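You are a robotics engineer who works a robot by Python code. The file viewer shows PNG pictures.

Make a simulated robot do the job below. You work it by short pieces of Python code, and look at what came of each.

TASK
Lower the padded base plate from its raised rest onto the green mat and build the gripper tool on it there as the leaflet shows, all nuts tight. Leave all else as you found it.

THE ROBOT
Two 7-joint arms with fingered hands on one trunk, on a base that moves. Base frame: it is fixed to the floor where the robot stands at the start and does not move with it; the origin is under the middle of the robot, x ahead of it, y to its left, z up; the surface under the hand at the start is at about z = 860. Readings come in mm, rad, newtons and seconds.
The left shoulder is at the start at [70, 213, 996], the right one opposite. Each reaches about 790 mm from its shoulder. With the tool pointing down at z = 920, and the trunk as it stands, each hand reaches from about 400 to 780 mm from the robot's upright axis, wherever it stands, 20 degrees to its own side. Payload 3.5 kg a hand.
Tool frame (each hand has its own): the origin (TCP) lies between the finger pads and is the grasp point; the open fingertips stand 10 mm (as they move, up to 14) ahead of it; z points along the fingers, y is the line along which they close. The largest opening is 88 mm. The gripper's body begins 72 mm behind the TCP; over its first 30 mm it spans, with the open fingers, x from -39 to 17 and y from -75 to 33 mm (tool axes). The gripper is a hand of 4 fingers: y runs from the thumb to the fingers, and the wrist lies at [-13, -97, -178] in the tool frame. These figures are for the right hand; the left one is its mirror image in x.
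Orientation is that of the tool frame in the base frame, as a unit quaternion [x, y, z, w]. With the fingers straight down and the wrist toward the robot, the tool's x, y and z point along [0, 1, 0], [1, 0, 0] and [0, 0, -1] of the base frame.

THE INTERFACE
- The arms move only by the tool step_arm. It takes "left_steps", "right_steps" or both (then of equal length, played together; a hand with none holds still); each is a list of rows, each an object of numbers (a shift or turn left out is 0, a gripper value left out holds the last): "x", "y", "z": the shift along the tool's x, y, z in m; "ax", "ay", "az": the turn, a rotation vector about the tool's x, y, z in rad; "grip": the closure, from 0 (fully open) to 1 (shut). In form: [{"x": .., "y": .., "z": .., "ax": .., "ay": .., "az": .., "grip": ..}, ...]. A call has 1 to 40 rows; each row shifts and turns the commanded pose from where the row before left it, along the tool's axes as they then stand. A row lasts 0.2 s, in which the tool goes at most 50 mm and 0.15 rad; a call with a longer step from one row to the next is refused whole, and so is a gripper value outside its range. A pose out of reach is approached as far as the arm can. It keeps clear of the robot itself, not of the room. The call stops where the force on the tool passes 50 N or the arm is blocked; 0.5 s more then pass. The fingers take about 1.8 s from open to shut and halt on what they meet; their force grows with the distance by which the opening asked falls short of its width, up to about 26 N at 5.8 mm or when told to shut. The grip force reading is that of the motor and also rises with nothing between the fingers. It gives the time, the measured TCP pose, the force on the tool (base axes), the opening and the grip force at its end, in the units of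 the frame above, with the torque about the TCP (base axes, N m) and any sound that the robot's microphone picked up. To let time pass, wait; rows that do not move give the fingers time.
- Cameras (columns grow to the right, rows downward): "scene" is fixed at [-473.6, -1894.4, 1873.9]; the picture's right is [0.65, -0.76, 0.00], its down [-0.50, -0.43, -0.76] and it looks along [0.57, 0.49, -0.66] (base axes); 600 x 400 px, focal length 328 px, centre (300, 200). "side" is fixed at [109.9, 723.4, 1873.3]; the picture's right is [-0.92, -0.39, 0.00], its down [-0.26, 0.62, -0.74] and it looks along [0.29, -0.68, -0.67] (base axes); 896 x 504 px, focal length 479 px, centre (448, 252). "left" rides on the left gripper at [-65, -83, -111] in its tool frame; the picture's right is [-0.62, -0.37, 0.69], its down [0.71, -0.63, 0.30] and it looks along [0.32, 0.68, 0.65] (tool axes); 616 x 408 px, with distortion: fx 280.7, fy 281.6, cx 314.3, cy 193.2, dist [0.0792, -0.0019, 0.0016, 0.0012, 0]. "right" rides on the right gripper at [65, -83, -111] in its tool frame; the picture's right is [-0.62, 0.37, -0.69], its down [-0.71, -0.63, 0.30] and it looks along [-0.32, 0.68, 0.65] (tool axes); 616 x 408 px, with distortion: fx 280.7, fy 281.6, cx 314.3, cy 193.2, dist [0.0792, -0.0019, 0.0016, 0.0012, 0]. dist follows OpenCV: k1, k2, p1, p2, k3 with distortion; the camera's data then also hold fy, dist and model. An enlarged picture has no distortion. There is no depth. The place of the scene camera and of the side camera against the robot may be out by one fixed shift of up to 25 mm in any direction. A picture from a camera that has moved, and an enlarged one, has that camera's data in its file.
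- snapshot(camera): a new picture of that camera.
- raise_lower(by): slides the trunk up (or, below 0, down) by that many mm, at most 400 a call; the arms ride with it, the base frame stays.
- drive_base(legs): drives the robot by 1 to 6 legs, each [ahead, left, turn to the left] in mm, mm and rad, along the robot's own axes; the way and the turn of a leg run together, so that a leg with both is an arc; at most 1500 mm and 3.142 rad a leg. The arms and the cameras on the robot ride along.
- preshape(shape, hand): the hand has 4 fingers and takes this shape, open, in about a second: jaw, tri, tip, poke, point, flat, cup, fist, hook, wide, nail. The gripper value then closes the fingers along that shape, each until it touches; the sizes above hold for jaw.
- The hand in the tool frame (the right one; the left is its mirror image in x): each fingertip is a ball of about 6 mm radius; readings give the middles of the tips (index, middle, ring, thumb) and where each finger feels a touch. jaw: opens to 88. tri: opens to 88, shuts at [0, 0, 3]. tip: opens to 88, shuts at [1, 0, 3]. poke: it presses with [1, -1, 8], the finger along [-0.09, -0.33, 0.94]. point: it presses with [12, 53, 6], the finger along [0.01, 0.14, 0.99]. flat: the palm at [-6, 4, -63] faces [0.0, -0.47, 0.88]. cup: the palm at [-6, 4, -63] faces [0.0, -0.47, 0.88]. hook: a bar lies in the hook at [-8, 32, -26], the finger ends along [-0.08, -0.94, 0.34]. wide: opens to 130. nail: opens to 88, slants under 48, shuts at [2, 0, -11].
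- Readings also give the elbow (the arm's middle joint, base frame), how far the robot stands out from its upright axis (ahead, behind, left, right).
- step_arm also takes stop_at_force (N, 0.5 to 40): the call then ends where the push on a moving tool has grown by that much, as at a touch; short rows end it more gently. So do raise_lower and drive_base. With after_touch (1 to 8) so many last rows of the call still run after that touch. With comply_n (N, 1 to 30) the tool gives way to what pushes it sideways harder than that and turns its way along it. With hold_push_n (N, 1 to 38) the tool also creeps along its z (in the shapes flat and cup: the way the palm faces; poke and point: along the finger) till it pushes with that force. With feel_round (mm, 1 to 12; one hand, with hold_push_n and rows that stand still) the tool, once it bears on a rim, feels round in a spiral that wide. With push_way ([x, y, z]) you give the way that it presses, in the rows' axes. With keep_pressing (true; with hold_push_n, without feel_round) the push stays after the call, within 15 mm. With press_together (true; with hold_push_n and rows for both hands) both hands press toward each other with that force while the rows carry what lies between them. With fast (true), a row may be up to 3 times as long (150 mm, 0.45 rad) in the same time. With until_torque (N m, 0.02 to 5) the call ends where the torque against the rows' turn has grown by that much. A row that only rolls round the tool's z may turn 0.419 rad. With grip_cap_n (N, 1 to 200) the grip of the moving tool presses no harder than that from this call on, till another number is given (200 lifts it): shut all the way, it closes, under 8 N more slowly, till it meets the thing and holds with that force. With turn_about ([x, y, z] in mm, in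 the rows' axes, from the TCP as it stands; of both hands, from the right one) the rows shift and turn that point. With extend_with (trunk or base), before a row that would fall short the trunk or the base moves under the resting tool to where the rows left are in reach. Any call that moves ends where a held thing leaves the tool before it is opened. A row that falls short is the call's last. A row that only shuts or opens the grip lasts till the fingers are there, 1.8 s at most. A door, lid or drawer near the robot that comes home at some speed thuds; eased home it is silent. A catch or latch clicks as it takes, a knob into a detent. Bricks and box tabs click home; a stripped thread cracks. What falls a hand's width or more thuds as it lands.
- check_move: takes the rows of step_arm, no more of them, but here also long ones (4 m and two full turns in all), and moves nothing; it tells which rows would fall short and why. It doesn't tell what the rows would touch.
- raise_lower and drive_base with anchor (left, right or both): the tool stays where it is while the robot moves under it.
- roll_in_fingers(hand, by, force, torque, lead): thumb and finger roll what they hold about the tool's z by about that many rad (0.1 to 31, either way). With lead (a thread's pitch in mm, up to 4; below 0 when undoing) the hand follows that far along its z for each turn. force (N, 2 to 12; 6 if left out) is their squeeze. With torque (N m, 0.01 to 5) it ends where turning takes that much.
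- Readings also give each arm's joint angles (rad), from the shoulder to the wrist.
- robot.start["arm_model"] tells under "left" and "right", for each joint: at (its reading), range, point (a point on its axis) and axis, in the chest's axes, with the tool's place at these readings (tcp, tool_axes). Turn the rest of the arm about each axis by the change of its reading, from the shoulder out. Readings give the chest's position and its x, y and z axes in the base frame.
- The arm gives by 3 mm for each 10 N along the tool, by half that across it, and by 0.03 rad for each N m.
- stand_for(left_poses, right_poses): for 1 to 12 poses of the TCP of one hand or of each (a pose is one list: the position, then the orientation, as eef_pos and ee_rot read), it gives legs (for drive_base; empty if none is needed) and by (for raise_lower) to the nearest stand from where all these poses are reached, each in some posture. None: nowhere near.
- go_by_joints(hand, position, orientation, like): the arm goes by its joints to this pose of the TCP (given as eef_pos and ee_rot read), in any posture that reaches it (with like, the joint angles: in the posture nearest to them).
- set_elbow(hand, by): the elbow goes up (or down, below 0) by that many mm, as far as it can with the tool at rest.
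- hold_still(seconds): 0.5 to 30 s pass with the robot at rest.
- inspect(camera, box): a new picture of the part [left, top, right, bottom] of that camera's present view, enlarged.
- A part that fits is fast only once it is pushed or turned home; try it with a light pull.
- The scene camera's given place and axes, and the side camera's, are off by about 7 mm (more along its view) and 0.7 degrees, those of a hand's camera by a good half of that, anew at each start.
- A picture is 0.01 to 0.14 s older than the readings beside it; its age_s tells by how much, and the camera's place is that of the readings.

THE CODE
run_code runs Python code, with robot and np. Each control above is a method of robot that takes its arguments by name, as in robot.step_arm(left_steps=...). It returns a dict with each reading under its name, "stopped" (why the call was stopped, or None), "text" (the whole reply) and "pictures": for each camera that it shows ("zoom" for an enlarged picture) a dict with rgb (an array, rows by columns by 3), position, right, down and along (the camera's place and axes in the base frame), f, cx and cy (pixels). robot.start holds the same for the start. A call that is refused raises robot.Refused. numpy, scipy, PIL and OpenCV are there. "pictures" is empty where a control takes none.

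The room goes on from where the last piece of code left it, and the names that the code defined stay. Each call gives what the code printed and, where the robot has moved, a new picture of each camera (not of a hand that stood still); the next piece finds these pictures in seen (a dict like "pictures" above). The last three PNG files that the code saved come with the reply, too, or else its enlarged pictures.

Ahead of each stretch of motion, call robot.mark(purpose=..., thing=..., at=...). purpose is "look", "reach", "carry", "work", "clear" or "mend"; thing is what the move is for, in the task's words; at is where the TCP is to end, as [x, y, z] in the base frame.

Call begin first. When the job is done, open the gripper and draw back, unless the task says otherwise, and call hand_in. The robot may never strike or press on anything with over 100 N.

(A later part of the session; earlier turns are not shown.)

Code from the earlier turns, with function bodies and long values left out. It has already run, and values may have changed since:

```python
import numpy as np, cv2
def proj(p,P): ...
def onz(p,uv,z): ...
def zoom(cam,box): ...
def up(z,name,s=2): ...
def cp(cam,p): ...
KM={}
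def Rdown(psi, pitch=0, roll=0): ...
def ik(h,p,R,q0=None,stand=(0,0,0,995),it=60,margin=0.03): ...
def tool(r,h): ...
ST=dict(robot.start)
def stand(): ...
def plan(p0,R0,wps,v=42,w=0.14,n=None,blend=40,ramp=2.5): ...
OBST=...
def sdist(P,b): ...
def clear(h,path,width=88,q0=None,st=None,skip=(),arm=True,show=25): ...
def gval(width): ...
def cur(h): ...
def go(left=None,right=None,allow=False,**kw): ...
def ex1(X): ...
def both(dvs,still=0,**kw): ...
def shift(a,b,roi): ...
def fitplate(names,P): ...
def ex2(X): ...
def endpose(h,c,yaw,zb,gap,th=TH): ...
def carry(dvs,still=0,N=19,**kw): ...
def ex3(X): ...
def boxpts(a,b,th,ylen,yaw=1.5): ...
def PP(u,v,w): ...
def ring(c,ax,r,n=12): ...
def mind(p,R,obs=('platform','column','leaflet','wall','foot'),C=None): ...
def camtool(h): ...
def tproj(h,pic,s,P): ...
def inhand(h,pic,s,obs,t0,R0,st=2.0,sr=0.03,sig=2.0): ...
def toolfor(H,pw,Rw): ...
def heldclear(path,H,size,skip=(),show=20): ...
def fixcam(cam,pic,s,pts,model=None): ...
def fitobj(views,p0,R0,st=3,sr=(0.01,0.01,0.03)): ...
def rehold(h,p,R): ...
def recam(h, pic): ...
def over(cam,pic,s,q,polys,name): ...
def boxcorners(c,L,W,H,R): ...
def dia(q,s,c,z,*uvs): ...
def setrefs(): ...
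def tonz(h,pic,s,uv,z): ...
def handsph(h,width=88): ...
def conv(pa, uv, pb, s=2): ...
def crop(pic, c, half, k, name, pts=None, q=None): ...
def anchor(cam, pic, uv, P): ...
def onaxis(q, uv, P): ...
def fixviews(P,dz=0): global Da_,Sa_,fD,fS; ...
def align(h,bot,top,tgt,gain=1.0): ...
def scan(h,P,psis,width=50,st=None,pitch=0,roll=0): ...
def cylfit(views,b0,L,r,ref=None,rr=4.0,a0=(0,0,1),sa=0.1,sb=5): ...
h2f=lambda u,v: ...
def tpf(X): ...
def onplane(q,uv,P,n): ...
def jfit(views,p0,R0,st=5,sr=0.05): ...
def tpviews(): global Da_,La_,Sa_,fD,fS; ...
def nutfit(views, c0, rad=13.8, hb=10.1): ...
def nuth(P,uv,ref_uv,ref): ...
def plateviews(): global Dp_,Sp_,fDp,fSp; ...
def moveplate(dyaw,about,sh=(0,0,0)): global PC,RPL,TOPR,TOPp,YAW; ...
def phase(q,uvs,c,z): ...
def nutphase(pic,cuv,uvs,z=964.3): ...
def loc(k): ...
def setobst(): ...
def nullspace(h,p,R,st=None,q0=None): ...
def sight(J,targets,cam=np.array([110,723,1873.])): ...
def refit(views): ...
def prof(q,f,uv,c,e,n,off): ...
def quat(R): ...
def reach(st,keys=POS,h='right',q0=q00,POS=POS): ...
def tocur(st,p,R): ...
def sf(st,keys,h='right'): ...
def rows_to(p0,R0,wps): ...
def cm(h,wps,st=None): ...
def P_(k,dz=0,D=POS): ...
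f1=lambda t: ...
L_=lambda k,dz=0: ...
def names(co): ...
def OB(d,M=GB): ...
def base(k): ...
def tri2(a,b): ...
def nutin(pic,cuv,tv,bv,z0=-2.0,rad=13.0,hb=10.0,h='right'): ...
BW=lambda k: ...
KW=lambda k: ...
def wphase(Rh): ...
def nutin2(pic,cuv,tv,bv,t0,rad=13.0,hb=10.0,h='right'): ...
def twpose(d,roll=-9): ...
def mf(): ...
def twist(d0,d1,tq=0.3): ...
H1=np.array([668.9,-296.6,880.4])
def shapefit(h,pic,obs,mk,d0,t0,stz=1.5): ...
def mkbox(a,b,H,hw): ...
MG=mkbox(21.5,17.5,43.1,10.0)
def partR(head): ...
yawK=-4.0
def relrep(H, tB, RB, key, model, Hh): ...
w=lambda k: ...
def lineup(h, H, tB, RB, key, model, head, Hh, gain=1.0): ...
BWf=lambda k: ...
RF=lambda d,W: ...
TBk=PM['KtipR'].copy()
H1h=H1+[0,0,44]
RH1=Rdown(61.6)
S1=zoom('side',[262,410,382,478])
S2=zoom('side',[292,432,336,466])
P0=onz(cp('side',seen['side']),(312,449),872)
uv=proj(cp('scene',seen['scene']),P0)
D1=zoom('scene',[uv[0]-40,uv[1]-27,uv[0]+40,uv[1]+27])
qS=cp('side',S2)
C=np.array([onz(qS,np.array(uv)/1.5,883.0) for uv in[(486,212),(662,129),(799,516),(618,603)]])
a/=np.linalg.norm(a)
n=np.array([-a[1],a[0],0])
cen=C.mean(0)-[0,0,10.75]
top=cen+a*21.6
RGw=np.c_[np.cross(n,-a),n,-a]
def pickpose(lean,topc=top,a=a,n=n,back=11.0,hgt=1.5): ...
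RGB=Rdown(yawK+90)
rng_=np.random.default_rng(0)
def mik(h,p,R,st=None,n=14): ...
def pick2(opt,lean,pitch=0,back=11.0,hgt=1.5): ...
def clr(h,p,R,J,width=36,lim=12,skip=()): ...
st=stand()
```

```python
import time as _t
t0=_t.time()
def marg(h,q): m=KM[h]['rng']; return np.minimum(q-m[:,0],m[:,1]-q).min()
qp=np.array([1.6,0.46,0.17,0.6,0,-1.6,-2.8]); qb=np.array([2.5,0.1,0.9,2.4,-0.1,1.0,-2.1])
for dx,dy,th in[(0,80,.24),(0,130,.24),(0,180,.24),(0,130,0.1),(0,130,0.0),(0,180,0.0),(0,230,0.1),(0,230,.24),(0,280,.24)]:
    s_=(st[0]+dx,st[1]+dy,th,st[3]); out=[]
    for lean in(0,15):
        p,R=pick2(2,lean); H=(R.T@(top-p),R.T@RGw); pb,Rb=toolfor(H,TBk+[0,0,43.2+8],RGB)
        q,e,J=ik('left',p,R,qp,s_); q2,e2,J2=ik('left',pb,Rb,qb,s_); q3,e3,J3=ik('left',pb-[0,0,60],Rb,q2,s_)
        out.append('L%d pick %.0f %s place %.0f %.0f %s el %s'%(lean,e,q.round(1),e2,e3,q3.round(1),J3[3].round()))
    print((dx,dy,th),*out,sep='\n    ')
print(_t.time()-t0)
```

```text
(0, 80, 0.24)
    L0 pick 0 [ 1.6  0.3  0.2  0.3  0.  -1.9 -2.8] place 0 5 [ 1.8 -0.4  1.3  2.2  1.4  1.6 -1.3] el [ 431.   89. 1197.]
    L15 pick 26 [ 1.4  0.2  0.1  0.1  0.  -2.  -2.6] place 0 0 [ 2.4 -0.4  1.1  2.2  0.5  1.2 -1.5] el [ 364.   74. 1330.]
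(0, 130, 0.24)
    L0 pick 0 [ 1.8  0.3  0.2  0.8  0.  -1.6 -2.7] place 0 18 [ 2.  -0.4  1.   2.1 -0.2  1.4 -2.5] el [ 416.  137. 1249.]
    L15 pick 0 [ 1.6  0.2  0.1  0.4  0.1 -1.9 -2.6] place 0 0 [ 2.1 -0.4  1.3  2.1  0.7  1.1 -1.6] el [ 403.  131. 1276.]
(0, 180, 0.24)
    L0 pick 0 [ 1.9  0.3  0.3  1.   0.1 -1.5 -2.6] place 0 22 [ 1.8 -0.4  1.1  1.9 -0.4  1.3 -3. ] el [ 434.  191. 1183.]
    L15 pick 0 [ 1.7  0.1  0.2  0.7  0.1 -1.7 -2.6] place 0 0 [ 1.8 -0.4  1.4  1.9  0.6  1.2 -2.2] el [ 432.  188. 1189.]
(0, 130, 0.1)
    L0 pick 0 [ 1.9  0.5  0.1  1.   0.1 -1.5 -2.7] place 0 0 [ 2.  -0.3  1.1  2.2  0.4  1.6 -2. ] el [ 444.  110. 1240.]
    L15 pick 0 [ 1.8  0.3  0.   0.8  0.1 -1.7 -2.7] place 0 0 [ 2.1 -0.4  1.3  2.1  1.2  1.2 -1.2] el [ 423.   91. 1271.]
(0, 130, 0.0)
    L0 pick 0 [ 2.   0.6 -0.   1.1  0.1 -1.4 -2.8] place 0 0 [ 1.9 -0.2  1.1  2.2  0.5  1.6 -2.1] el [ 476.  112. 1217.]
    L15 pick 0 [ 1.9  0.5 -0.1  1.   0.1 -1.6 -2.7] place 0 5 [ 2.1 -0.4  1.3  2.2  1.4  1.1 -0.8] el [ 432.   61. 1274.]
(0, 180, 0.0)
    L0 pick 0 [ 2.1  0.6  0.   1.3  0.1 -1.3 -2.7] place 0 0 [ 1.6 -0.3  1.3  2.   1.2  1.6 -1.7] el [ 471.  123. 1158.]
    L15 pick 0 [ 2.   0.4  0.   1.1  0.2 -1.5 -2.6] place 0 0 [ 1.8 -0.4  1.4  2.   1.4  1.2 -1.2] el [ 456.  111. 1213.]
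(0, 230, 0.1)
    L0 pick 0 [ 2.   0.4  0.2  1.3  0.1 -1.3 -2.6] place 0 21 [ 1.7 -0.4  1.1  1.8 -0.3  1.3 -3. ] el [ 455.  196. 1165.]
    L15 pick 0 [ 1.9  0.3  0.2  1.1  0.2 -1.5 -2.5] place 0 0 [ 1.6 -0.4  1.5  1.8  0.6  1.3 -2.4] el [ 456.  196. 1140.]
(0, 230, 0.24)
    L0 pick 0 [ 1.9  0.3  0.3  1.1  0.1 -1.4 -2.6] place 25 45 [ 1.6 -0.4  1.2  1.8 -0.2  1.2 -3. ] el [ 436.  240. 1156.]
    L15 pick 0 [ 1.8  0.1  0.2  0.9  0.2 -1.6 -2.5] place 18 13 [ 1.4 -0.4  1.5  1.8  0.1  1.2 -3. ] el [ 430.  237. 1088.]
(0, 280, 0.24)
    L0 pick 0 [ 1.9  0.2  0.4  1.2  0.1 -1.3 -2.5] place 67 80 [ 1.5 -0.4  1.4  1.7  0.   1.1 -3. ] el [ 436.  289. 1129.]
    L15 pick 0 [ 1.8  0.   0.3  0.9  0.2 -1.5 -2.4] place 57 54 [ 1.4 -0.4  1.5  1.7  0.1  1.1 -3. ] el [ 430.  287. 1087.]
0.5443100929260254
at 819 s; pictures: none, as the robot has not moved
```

```python
res=[]
for L1 in(30,40):
  p,R=pick2(1,L1); H=(R.T@(top-p),R.T@RGw); qk=ik('left',p,R,np.array([2.1,0.5,0.4,1.5,0.9,0.1,-0.1]),st)[0]
  for (x,y) in[(560,440),(540,480),(520,500),(580,480),(560,300),(560,200),(560,140),(510,130),(620,130),(460,470),(480,520)]:
    for th in range(0,151,15):
        ps,Rs=toolfor(H,[x,y,904.7],Rdown(th)); q=qk
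        for aa in plan(p,R,[(ps,Rs)],v=100,w=0.5): q,e,J=ik('left',aa[0],aa[1],q,st,it=25)
        if e>2: continue
        c=clr('left',ps,Rs,J,lim=10,skip=('table',))
        if c: continue
        Rg=Rdown(th-180); pg=np.array([x,y,898.]); o=ik('left',pg,Rg,np.array([1.9,0.5,0.3,1.0,0.3,-1.4,-2.6]),st)
        okL=o[1]<2 and not clr('left',pg,Rg,o[2],lim=10,skip=('table',))
        Rg=Rdown(th); o2=ik('right',pg,Rg,np.array([2.2,0.1,0.8,1.2,0.5,-0.3,-0.8]),st)
        okR=o2[1]<2 and not clr('right',pg,Rg,o2[2],lim=10,skip=('table',))
        if okL or okR: print(L1,(x,y),th,'set q',q.round(1),'L' if okL else '-',o[0].round(1) if okL else '','R' if okR else '-')
```

```text
30 (560, 440) 150 set q [1.7 0.2 0.3 1.1 1.4 0.1 2.1] L [ 1.9  1.   0.8  0.9  0.6 -0.8 -2. ] -
30 (540, 480) 150 set q [1.7 0.3 0.4 1.2 1.4 0.3 2.1] L [ 1.8  1.   0.7  0.7  0.5 -1.  -2. ] -
30 (580, 480) 150 set q [1.6 0.3 0.5 0.8 1.4 0.3 1.8] L [ 1.6  0.7  0.7  0.2  0.3 -1.3 -1.8] -
30 (510, 130) 60 set q [ 0.9  1.   1.2  2.5 -1.4  0.9 -1.5] L [ 2.1  0.5  0.5  1.6  0.3 -1.1 -2.6] R
30 (620, 130) 60 set q [ 1.9  0.6  0.4  2.1 -0.4  1.1  0.1] L [ 1.9  0.2  0.5  0.9  0.3 -1.4 -2.5] R
30 (620, 130) 75 set q [1.9 0.1 0.6 2.  1.4 1.1 2.2] L [ 1.9  0.3  0.6  1.1  0.4 -1.2 -2.4] R
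30 (460, 470) 90 set q [ 2.9  1.3 -0.8  1.9 -0.5  0.7 -0.1] L [ 1.5  0.8  0.4  0.2  0.  -1.9 -2.5] -
30 (460, 470) 105 set q [ 2.6  1.2 -0.3  2.  -0.2  1.1  0.3] L [ 1.8  0.9  0.3  0.6  0.3 -1.6 -2.5] -
40 (560, 440) 135 set q [1.8 0.5 0.6 1.4 1.4 0.5 1.8] L [ 1.8  0.8  0.7  0.6  0.5 -1.2 -2.1] -
40 (560, 440) 150 set q [1.8 0.3 0.4 1.1 1.4 0.1 1.9] L [ 1.9  1.   0.8  0.9  0.6 -0.8 -2. ] -
40 (540, 480) 150 set q [1.8 0.4 0.5 1.1 1.4 0.2 1.8] L [ 1.8  1.   0.7  0.7  0.5 -1.  -2. ] -
40 (580, 480) 150 set q [1.6 0.3 0.6 0.7 1.4 0.2 1.6] L [ 1.6  0.7  0.7  0.2  0.3 -1.3 -1.8] -
40 (560, 140) 60 set q [2.  0.7 0.4 2.3 0.1 1.2 0.4] L [ 2.   0.4  0.5  1.3  0.3 -1.2 -2.6] -
40 (560, 140) 75 set q [ 2.  -0.   0.5  2.3  1.4  0.9  2.3] L [ 2.   0.5  0.6  1.4  0.4 -1.1 -2.4] -
40 (620, 130) 60 set q [2.  0.6 0.7 2.1 0.5 1.1 0.7] L [ 1.9  0.2  0.5  0.9  0.3 -1.4 -2.5] R
40 (460, 470) 90 set q [ 2.9  1.2 -0.6  2.  -0.1  0.7  0.1] L [ 1.5  0.8  0.4  0.2  0.  -1.9 -2.5] -
40 (460, 470) 105 set q [ 2.7  1.3 -0.2  2.   0.5  1.   0.5] L [ 1.8  0.9  0.3  0.6  0.3 -1.6 -2.5] -
at 819 s; pictures: none, as the robot has not moved
```

```python
def cm2(WLs,WRs,s_):
    n_=max(len(WLs),len(WRs)); WLs=WLs+[WLs[-1]]*(n_-len(WLs)); WRs=WRs+[WRs[-1]]*(n_-len(WRs)); kw={}
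    for h,W in(('left',WLs),('right',WRs)):
        p0,R0=tool(ST,h); kw[h+'_steps']=rows_to(p0,R0,[tocur(s_,np.array(w[0],float),w[1]) for w in W])
    t=robot.check_move(**kw)['text']; return [l[:230] for l in t.split('\n') if 'fingertips' not in l]
for dx,dy,th in[(0,130,0.1),(0,130,0.0),(-20,130,0.05),(0,170,0.1)]:
    s_=(st[0]+dx,st[1]+dy,th,st[3])
    for lean in(0,12):
        p,R=pick2(2,lean); H=(R.T@(top-p),R.T@RGw); pb,Rb=toolfor(H,TBk+[0,0,43.2+8],RGB)
        WLs=[(p+[0,0,100],R),(p,R),(p+[0,0,120],R),(np.array([560,200,1110.]),Rdown(-110,0,20)),(np.array([535,0,1115.]),Rdown(-98,0,55)),(pb+[0,20,15],Rb),(pb,Rb),(pb-[0,0,62],Rb)]
        WRs=[(np.array([640,-250,1050.]),Rdown(50)),(H1h,RH1),(H1-[0,0,4],RH1),(H1h,RH1)]
        print((dx,dy,th),lean,cm2(WLs,WRs,s_))
```

```text
(0, 130, 0.1) 0 ["left hand would fall short: row 6, 7, 8 (row 6: the arm would meet the robot's body; short by 40.0 mm and 0.157 rad; the last pose is in reach with the trunk moved by 50.0 mm; with extend_with the robot looks for a place from whic"]
(0, 130, 0.1) 12 ["left hand would fall short: row 6 (row 6: the arm would meet the robot's body; short by 14.0 mm and 0.035 rad; another posture of the arm reaches the last pose; with extend_with the robot looks for a place from which the rows are "]
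(0, 130, 0.0) 0 ['left hand would fall short: row 6, 7, 8 (row 6: joint 4 at its end (1 is at the shoulder); short by 143.0 mm and 0.576 rad; another posture of the arm reaches the last pose; with extend_with the robot looks for a place from which ']
(0, 130, 0.0) 12 ["left hand would fall short: row 6, 7, 8 (row 6: the arm would meet the robot's body; short by 24.0 mm and 0.07 rad; another posture of the arm reaches the last pose; with extend_with the robot looks for a place from which the rows"]
(-20, 130, 0.05) 0 ["left hand would fall short: row 6 (row 6: the arm would meet the robot's body; short by 31.0 mm and 0.122 rad; another posture of the arm reaches the last pose; with extend_with the robot looks for a place from which the rows are "]
(-20, 130, 0.05) 12 ['every row is in reach']
(0, 170, 0.1) 0 ["left hand would fall short: row 6, 7, 8 (row 6: the arm would meet the robot's body; short by 46.0 mm and 0.192 rad; the last pose is in reach with the trunk moved by 50.0 mm; with extend_with the robot looks for a place from whic"]
(0, 170, 0.1) 12 ["left hand would fall short: row 6 (row 6: the arm would meet the robot's body; short by 25.0 mm and 0.07 rad; another posture of the arm reaches the last pose; with extend_with the robot looks for a place from which the rows are i"]
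at 819 s; pictures: scene, side
```

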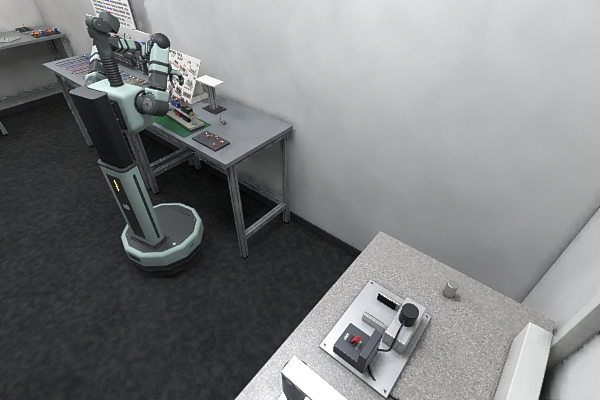

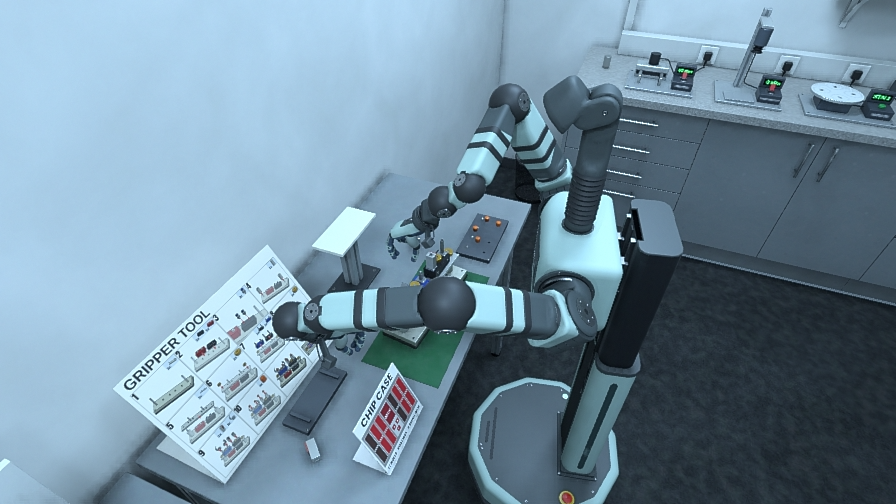

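```python
def short(L): 
    s=' '.join(L); return 'OK' if 'fall short' not in s else s[:125]
for dx,dy,th in[(-40,130,0.0),(-40,170,0.05),(-60,170,0.0),(-60,200,0.0),(-80,200,0.0),(-40,200,0.1)]:
    s_=(st[0]+dx,st[1]+dy,th,st[3])
    for lean in(10,20):
        p,R=pick2(2,lean); H=(R.T@(top-p),R.T@RGw); pb,Rb=toolfor(H,TBk+[0,0,43.2+8],RGB)
        WLs=[(p+[0,0,100],R),(p,R),(p+[0,0,120],R),(np.array([560,200,1110.]),Rdown(-110,0,20)),(np.array([535,0,1115.]),Rdown(-98,0,55)),(pb+[0,20,15],Rb),(pb,Rb),(pb-[0,0,62],Rb)]
        print((dx,dy,th),lean,short(cm2(WLs,WRs,s_)))
print('stand-up route')
for L1,(x,y),th in[(40,(560,140),60),(40,(560,140),75),(40,(600,135),60),(35,(600,135),65),(40,(560,440),135)]:
    p,R=pick2(1,L1); H=(R.T@(top-p),R.T@RGw); ps,Rs=toolfor(H,[x,y,906],Rdown(th)); pg=np.array([x,y,900.]); Rg=Rdown(th-180)
    WLs=[(np.array([570,380,1030.]),Rdown(-20)),(p+[0,0,100],R),(p,R),(p+[0,0,150],R),(ps+[0,0,100],Rs),(ps,Rs),(ps+[0,0,100],Rs),(pg+[0,0,140],Rdown(th-90)),(pg+[0,0,80],Rg),(pg,Rg),(pg+[0,0,200],Rg),(PP(0,-89,190),Rdown(-94)),(PP(0,-89,130),Rdown(-94))]
    print(L1,(x,y),th,short(cm2(WLs,WRs,st)))
```

```text
(-40, 130, 0.0) 10 left hand would fall short: row 7 (row 7: the arm would meet the robot's body; short by 21.0 mm and 0.0 rad; another posture 
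(-40, 130, 0.0) 20 OK
(-40, 170, 0.05) 10 left hand would fall short: row 6 (row 6: the arm would meet the robot's body; short by 16.0 mm and 0.052 rad; another postur
(-40, 170, 0.05) 20 left hand would fall short: row 7 (row 7: the arm would meet the robot's body; short by 17.0 mm and 0.0 rad; another posture 
(-60, 170, 0.0) 10 OK
(-60, 170, 0.0) 20 OK
(-60, 200, 0.0) 10 left hand would fall short: row 6 (row 6: the arm would meet the robot's body; short by 18.0 mm and 0.052 rad; another postur
(-60, 200, 0.0) 20 OK
(-80, 200, 0.0) 10 OK
(-80, 200, 0.0) 20 left hand would fall short: row 1, 2, 3 (row 1: joint 6 at its end (1 is at the shoulder); short by 9.0 mm and 0.035 rad; ano
(-40, 200, 0.1) 10 left hand would fall short: row 6 (row 6: the arm would meet the robot's body; short by 16.0 mm and 0.052 rad; another postur
(-40, 200, 0.1) 20 left hand would fall short: row 6 (row 6: the arm would meet the robot's body; short by 10.0 mm and 0.017 rad; another postur
stand-up route
40 (560, 140) 60 OK
40 (560, 140) 75 OK
40 (600, 135) 60 OK
35 (600, 135) 65 OK
40 (560, 440) 135 OK
at 819 s; pictures: scene, side
```

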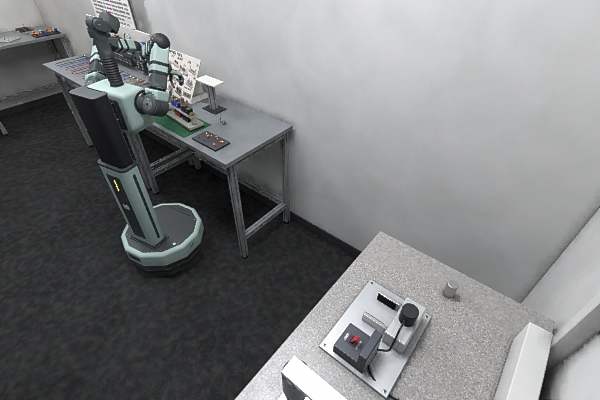

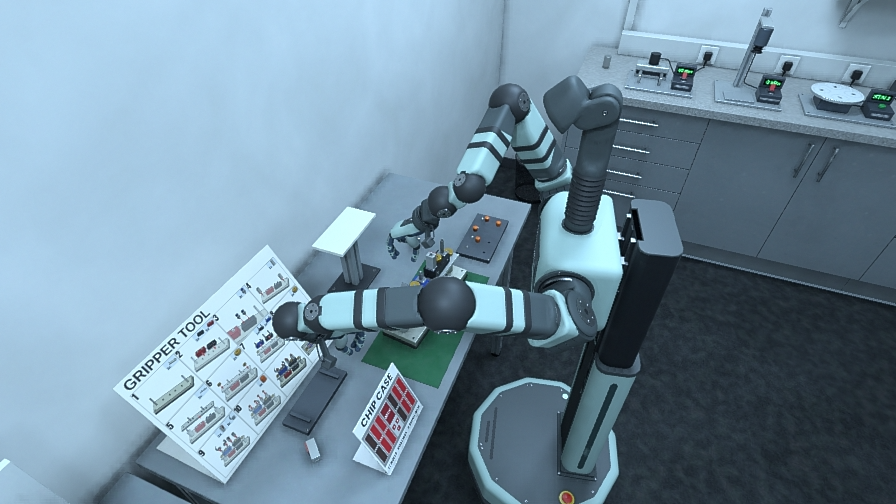

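```python
qs=cp('side',seen['side'])
Mz=zoom('side',[350,325,470,393]); up(Mz,'s.png',1.3)
L1=36
pk,Rk=pick2(1,L1,back=12.4,hgt=1.8); Hk=(Rk.T@(top-pk),Rk.T@RGw)
WL=[(np.array([572,330,1035.]),Rdown(-30,0,10),60),(pk+[0,0,105],Rk,30),(pk+[0,0,45],Rk)]
WR=[(np.array([600,-130,1085.]),Rdown(20),50),(np.array([645,-255,1045.]),Rdown(52),60),(H1h+[-4,4,40],RH1,25),(H1h,RH1)]
pl=plan(*cur('left'),WL+[(pk,Rk)],v=36); q=clear('left',pl,width=38); print(len(pl),q.round(2))
pr=plan(*cur('right'),WR); clear('right',pr,width=35)
for (x,y),th in[((565,140),65),((580,140),65),((580,150),70)]:
    ps,Rs=toolfor(Hk,[x,y,906],Rdown(th)); pg=np.array([x,y,900.]); Rg=Rdown(th-180)
    pl=plan(pk,Rk,[(pk+[0,0,60],Rk,30),(np.array([600,270,1010.]),Rdown(58,0,0),60),(ps+[10,10,60],Rs,20),(ps,Rs)],v=36); q2=clear('left',pl,width=22,q0=q); print('  q',q2.round(2))
    WLs=[WL[0][:2],(pk+[0,0,100],Rk),(pk,Rk),(np.array([600,270,1010.]),Rdown(58,0,0)),(ps+[0,0,60],Rs),(ps,Rs),(ps+[0,0,100],Rs),(pg+[0,0,140],Rdown(th-90)),(pg+[0,0,80],Rg),(pg,Rg),(pg+[0,0,200],Rg),(PP(0,-89,190),Rdown(-94)),(PP(0,-89,130),Rdown(-94))]
    print((x,y),th,short(cm2(WLs,WRs,st)))
```

```text
left ikerr 0.2 {'table': (2, 'tip', 24), 'stand': (23, 'finger', 24)}
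25 [ 1.88  0.21  0.34  1.17  1.15 -0.03 -0.21]
right ikerr 0.3 {'h1': (1, 'tip', 11)}
left ikerr 0.3 {'table': (16, 'tip', 0), 'card': (16, 'palm', 13), 'cardback': (12, 'palm', 16)}
  q [1.93 0.56 0.64 2.31 0.87 1.29 1.23]
(565, 140) 65 OK
left ikerr 0.2 {'table': (16, 'tip', 0), 'card': (16, 'flange', 13), 'cardback': (15, 'flange', 13)}
  q [1.96 0.56 0.6  2.27 0.69 1.25 1.06]
(580, 140) 65 OK
left ikerr 0.2 {'table': (16, 'tip', 0), 'card': (17, 'flange', 13), 'cardback': (16, 'flange', 13)}
  q [1.89 0.37 0.68 2.23 1.34 1.19 1.81]
(580, 150) 70 OK
at 819 s; pictures: scene, side, s.png
```

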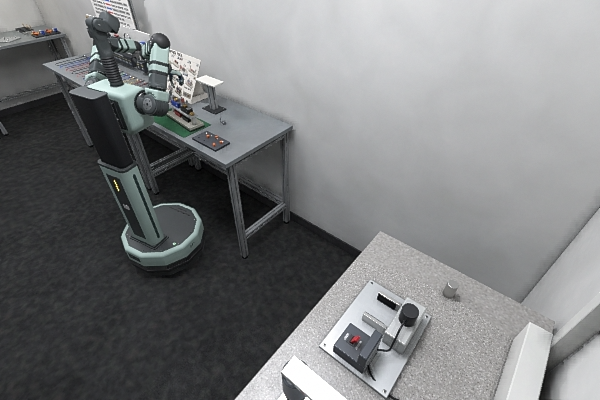

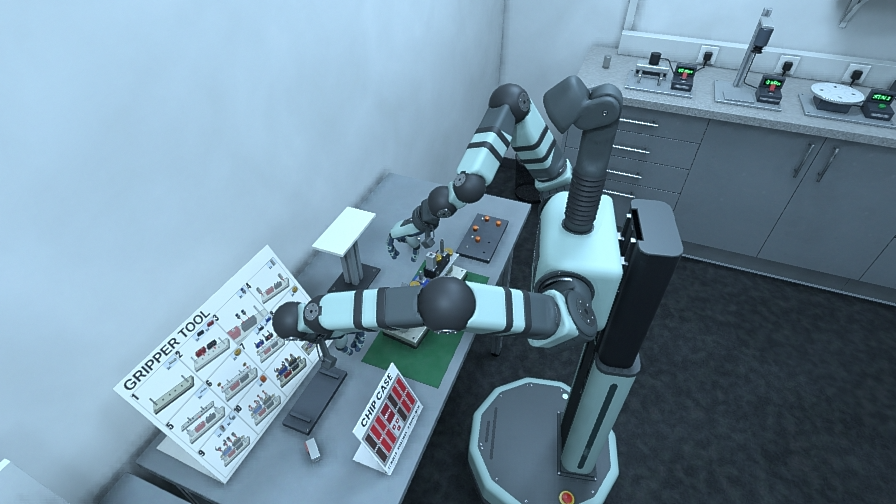

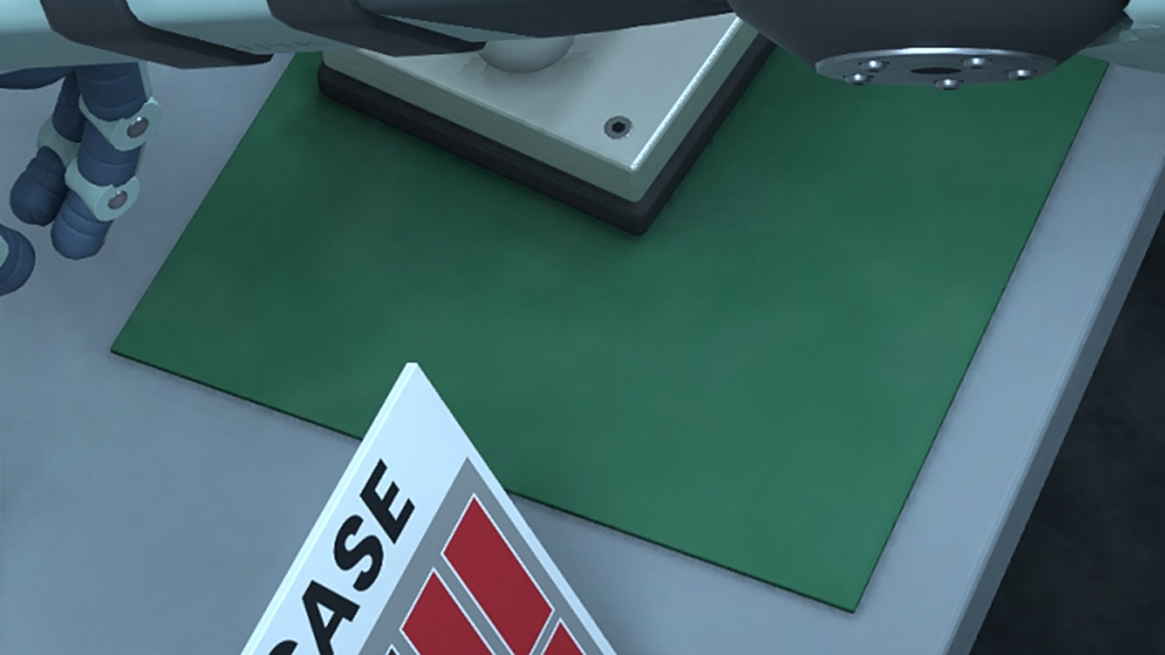

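```python
qm=cp('side',Mz); print([onz(qm,np.array(uv)/1.3,862.5).round() for uv in[(110,351),(853,611),(294,55)]], onz(qm,np.array((412,364))/1.3,1008).round())
for (x,y),th in[((620,125),60),((620,125),68),((630,110),62),((640,130),62),((640,130),70),((630,150),66),((650,110),62)]:
    ps,Rs=toolfor(Hk,[x,y,904.7],Rdown(th)); pg=np.array([x,y,898.]); Rg=Rdown(th-180)
    pl=plan(pk,Rk,[(pk+[0,0,60],Rk,30),(np.array([605,250,1015.]),Rdown(56,0,10),60),(ps+[0,0,90],Rs,20),(ps,Rs)],v=36); q2=clear('left',pl,width=22,q0=q,show=32,skip=('table',)); J=ik('left',ps,Rs,q2,st)[2]; print('  q',q2.round(2),J[3].round(),J[4].round())
    o=ik('left',pg,Rg,np.array([1.9,0.5,0.3,1.0,0.3,-1.4,-2.6]),st); print('  regrip',round(o[1]),o[0].round(1),clr('left',pg,Rg,o[2],lim=30,skip=('table',)))
    WLs=[WL[0][:2],(pk+[0,0,100],Rk),(pk,Rk),(np.array([605,250,1015.]),Rdown(56,0,10)),(ps+[0,0,90],Rs),(ps,Rs),(ps+[0,0,100],Rs),(pg+[0,0,140],Rdown(th-90)),(pg+[0,0,80],Rg),(pg,Rg),(pg+[0,0,200],Rg),(PP(0,-89,190),Rdown(-94)),(PP(0,-89,130),Rdown(-94))]
    print('>>',(x,y),th,short(cm2(WLs,WRs,st)))
```

```text
[array([596., 154., 862.]), array([387., 148., 862.]), array([599.,  50., 862.])] [ 464.  211. 1008.]
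left ikerr 0.2 {'stand': (24, 'curl', 17), 'hkLa': (28, 'cam', 16)}
  q [1.95 0.6  0.56 2.14 0.21 1.12 0.55] [ 347.  282. 1217.] [ 427.  156. 1050.]
  regrip 0 [ 1.9  0.2  0.5  0.9  0.3 -1.4 -2.5] {}
>> (620, 125) 60 OK
left ikerr 0.3 {'stand': (25, 'finger', 0), 'top': (23, 'flange', 17), 'nutL': (29, 'flange', 17), 'hkLa': (15, 'cam', 16)}
  q [1.92 0.33 0.68 2.1  1.05 1.11 1.5 ] [ 396.  217. 1222.] [ 448.   75. 1057.]
  regrip 0 [ 1.9  0.3  0.6  1.   0.3 -1.3 -2.4] {}
>> (620, 125) 68 OK
left ikerr 0.2 {'stand': (25, 'finger', 0), 'top': (21, 'flange', 17), 'nutL': (24, 'flange', 17), 'hkL': (27, 'cam', 17), 'hkLa': (10, 'cam', 16)}
  q [1.94 0.45 0.64 2.1  0.59 1.12 0.97] [ 376.  247. 1222.] [ 447.  111. 1060.]
  regrip 0 [ 1.8  0.2  0.5  0.9  0.3 -1.4 -2.5] {}
>> (630, 110) 62 OK
left ikerr 0.3 {'stand': (18, 'curl', 17), 'hkLa': (31, 'cam', 16)}
  q [1.94 0.55 0.61 2.06 0.36 1.08 0.7 ] [ 358.  271. 1216.] [ 448.  145. 1055.]
  regrip 0 [ 1.8  0.1  0.5  0.7  0.3 -1.5 -2.5] {}
>> (640, 130) 62 OK
left ikerr 0.2 {'stand': (22, 'curl', 17), 'top': (23, 'j7', 17), 'nutL': (27, 'flange', 16), 'hkLa': (21, 'cam', 17)}
  q [1.91 0.32 0.7  2.02 1.01 1.06 1.45] [ 398.  215. 1220.] [ 466.   76. 1058.]
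  regrip 0 [ 1.8  0.2  0.6  0.8  0.3 -1.4 -2.4] {}
>> (640, 130) 70 OK
left ikerr 0.2 {'card': (31, 'flange', 15), 'cardback': (27, 'flange', 17), 'stand': (5, 'curl', 17)}
  q [1.95 0.55 0.6  2.09 0.51 1.11 0.88] [ 357.  270. 1220.] [ 444.  143. 1059.]
  regrip 0 [ 1.8  0.2  0.5  0.8  0.3 -1.4 -2.5] {'stand': 23}
>> (630, 150) 66 OK
left ikerr 0.2 {'stand': (25, 'finger', 0), 'top': (22, 'flange', 17), 'nutL': (24, 'flange', 16), 'hkL': (30, 'cam', 17), 'hkLa': (15, 'cam', 17)}
  q [1.92 0.45 0.67 2.02 0.54 1.07 0.9 ] [ 378.  247. 1218.] [ 462.  114. 1059.]
  regrip 0 [ 1.7  0.1  0.5  0.6  0.3 -1.5 -2.4] {}
>> (650, 110) 62 OK
at 819 s; pictures: scene, side
```

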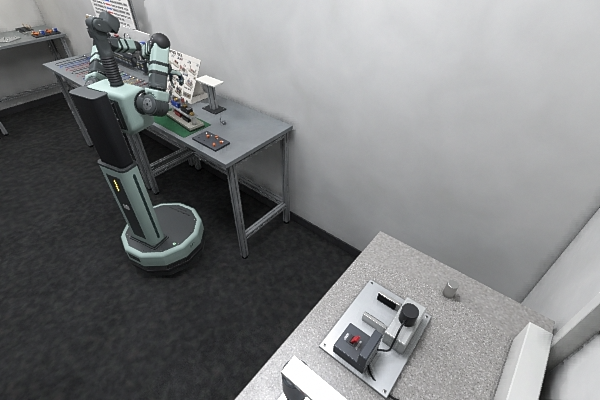

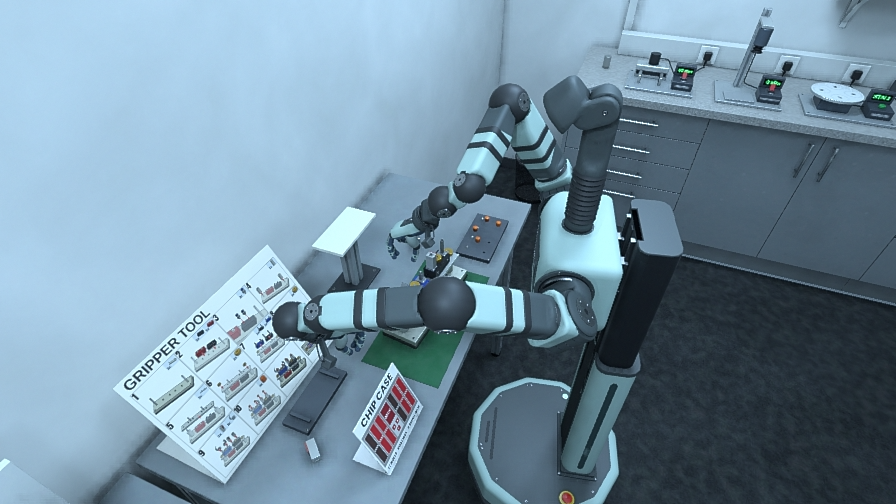

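```python
robot.mark(purpose='mend',thing='fallen straight finger (right hand reaches for the second hook finger)',at=list((pk+[0,0,45]).round(1)))
go(left=WL,right=WR,v=36,gl=gval(38),gr=gval(35))
ZL=zoom('left',[250,170,490,330]); up(ZL,'zl.png',2)
ZR=zoom('right',[195,212,315,292]); up(ZR,'zr.png',2)
```

```text
t=825.5 stopped=None
  left p=[577.7 389.1 926.3] psi=51.7 zdir=[-0.459  0.37  -0.807] F=[0.3, -1.5, 0.3] M=[-0.01, -0.02, 0.0] w=37.1 gf=0.0
  right p=[ 669.8 -298.3  923.4] psi=61.6 zdir=[-0.002  0.009 -1.   ] F=[0.6, -0.1, -0.4] M=[0.03, -0.02, 0.0] w=34.0 gf=0.1
  > left joints allow a turn about the tool's z of: [1.745, -0.524]
  > right joints allow a turn about the tool's z of: [4.712, -2.967]
  est reset [ 0.6 -0.4  5. ]
at 826 s; pictures: scene, right, left, side, zl.png, zr.png
```

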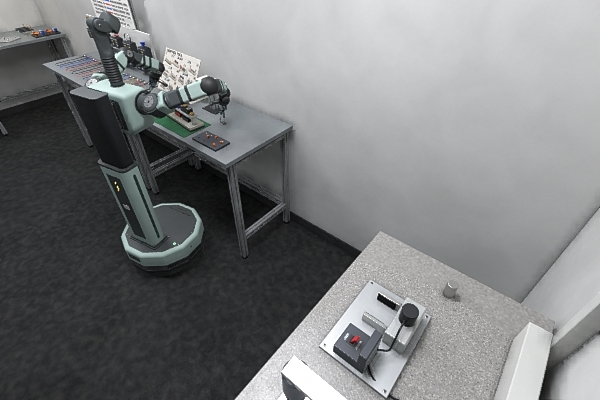

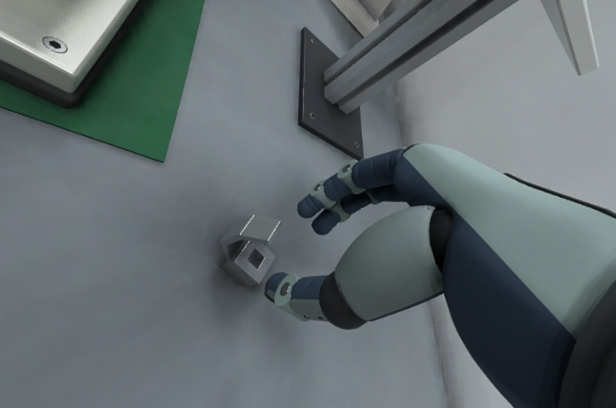

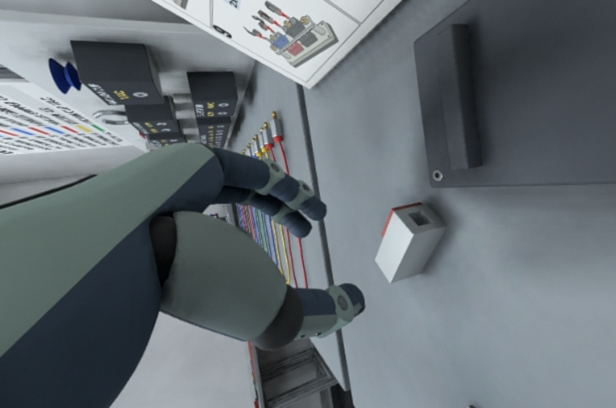

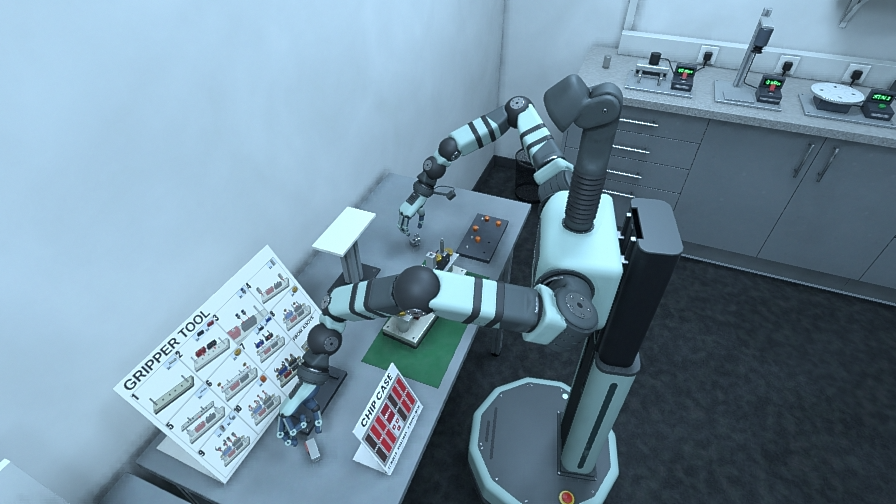

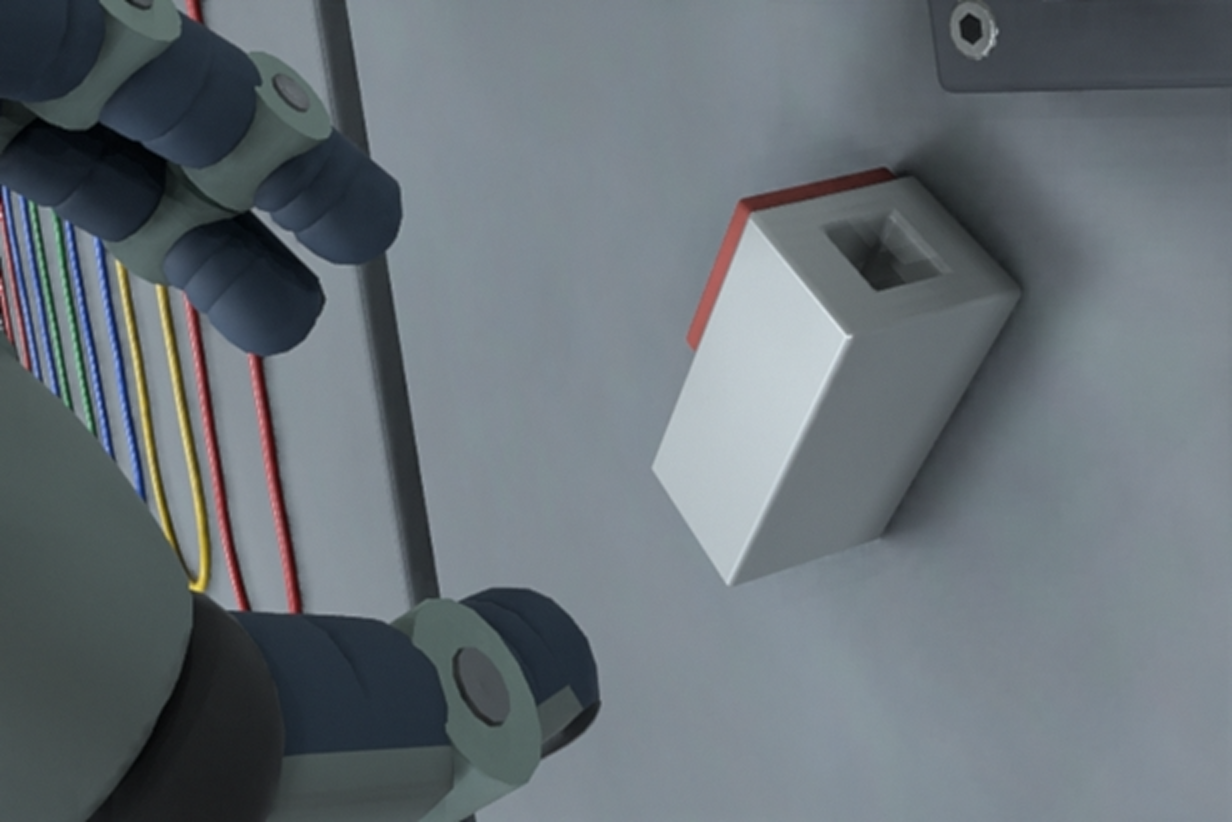

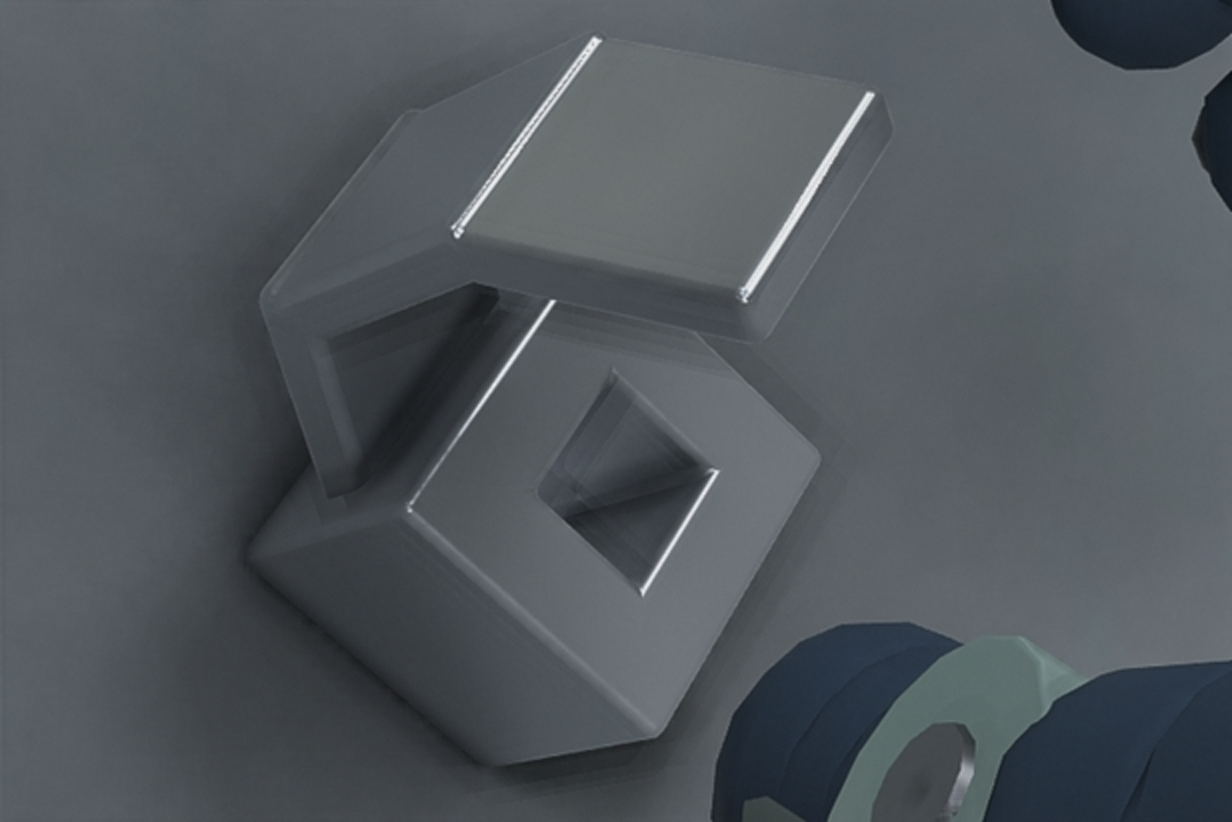

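```python
p,R=cur('left')
tG,RG=inhand('left',ZL,2,OB({'tpp':(753,212),'tpm':(850,337),'tmp':(913,174),'tmm':(1024,292),'bpp':(650,467),'bpm':(730,588),'bmm':(883,539),'hpp':(820,225),'hpm':(876,292),'hmp':(895,209),'hmm':(952,273)},MG),R.T@(top-p),R.T@RGw,st=3,sr=0.02,sig=1.5)
print((p+R@tG).round(1),top.round(1),(R@RG).round(3))
# side view check with the fingertips
P=top-a*12+[0,0,25]; uv=proj(cp('side',seen['side']),P); Sx=zoom('side',[uv[0]-45,uv[1]-25,uv[0]+45,uv[1]+25])
tp=np.array(ST['left_fingertips'])[[0,1,3]]
_=crop(Sx,proj(cp('side',Sx),P),(260,190),2.2,'s.png',p+tp@R.T,cp('side',Sx))
```

```text
inhand t [-40.3  -2.9  36.4] rot [ 0.5  0.3 -0.3] res px [-3. -0.  2. -3.  2.  2.  1. -3.  2. -0. -0. -1. -2. -0. -3.  1. -0.  2.
 -1. -0.  4.  2.]
[584.8 380.3 873.1] [584.6 381.6 872.2] [[ 0.007  0.61  -0.792]
 [ 0.001  0.792  0.61 ]
 [ 1.    -0.005  0.005]]
at 826 s; pictures: s.png
```

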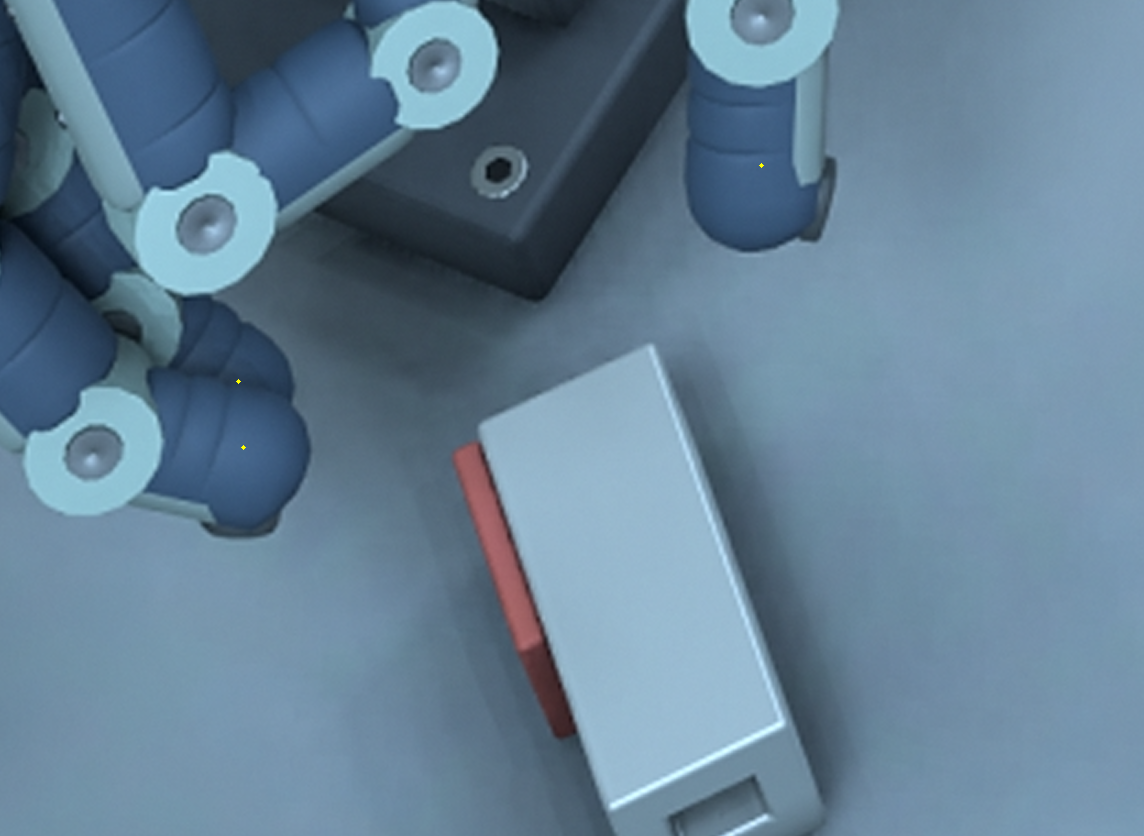

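```python
top2=p+R@tG; Rw=R@RG; a2=-Rw[:,2].copy(); a2[2]=0; a2/=np.linalg.norm(a2); n2=np.array([-a2[1],a2[0],0])
Rk=Rdown(np.degrees(np.arctan2(n2[1],n2[0])),0,L1); pk=top2-a2*12.4+n2*1.7+[0,0,2.0]-Rk[:,2]*2.8; print(pk)
robot.mark(purpose='mend',thing='fallen straight finger',at=list(pk.round(1)))
go(left=[(pk+[0,0,25],Rk,10),(pk,Rk)],gl=gval(32),v=6,stop_at_force=3,allow=True)
ZL=zoom('left',[250,175,430,295]); up(ZL,'zl.png',2)
P=top-a*12; uv=proj(cp('side',seen['side']),P); Sx=zoom('side',[uv[0]-45,uv[1]-25,uv[0]+45,uv[1]+25])
_=crop(Sx,proj(cp('side',Sx),P),(260,190),2.2,'s.png')
```

```text
[577.31449463 388.18720781 877.37910353]
t=828.1 stopped=None
  left p=[576.2 386.9 876. ] psi=52.5 zdir=[-0.465  0.359 -0.81 ] F=[-0.3, 0.4, 0.4] M=[-0.01, -0.02, 0.01] w=31.9 gf=0.0
  > left joints allow a turn about the tool's z of: [1.745, -0.349]
at 828 s; pictures: scene, left, side, zl.png, s.png
```

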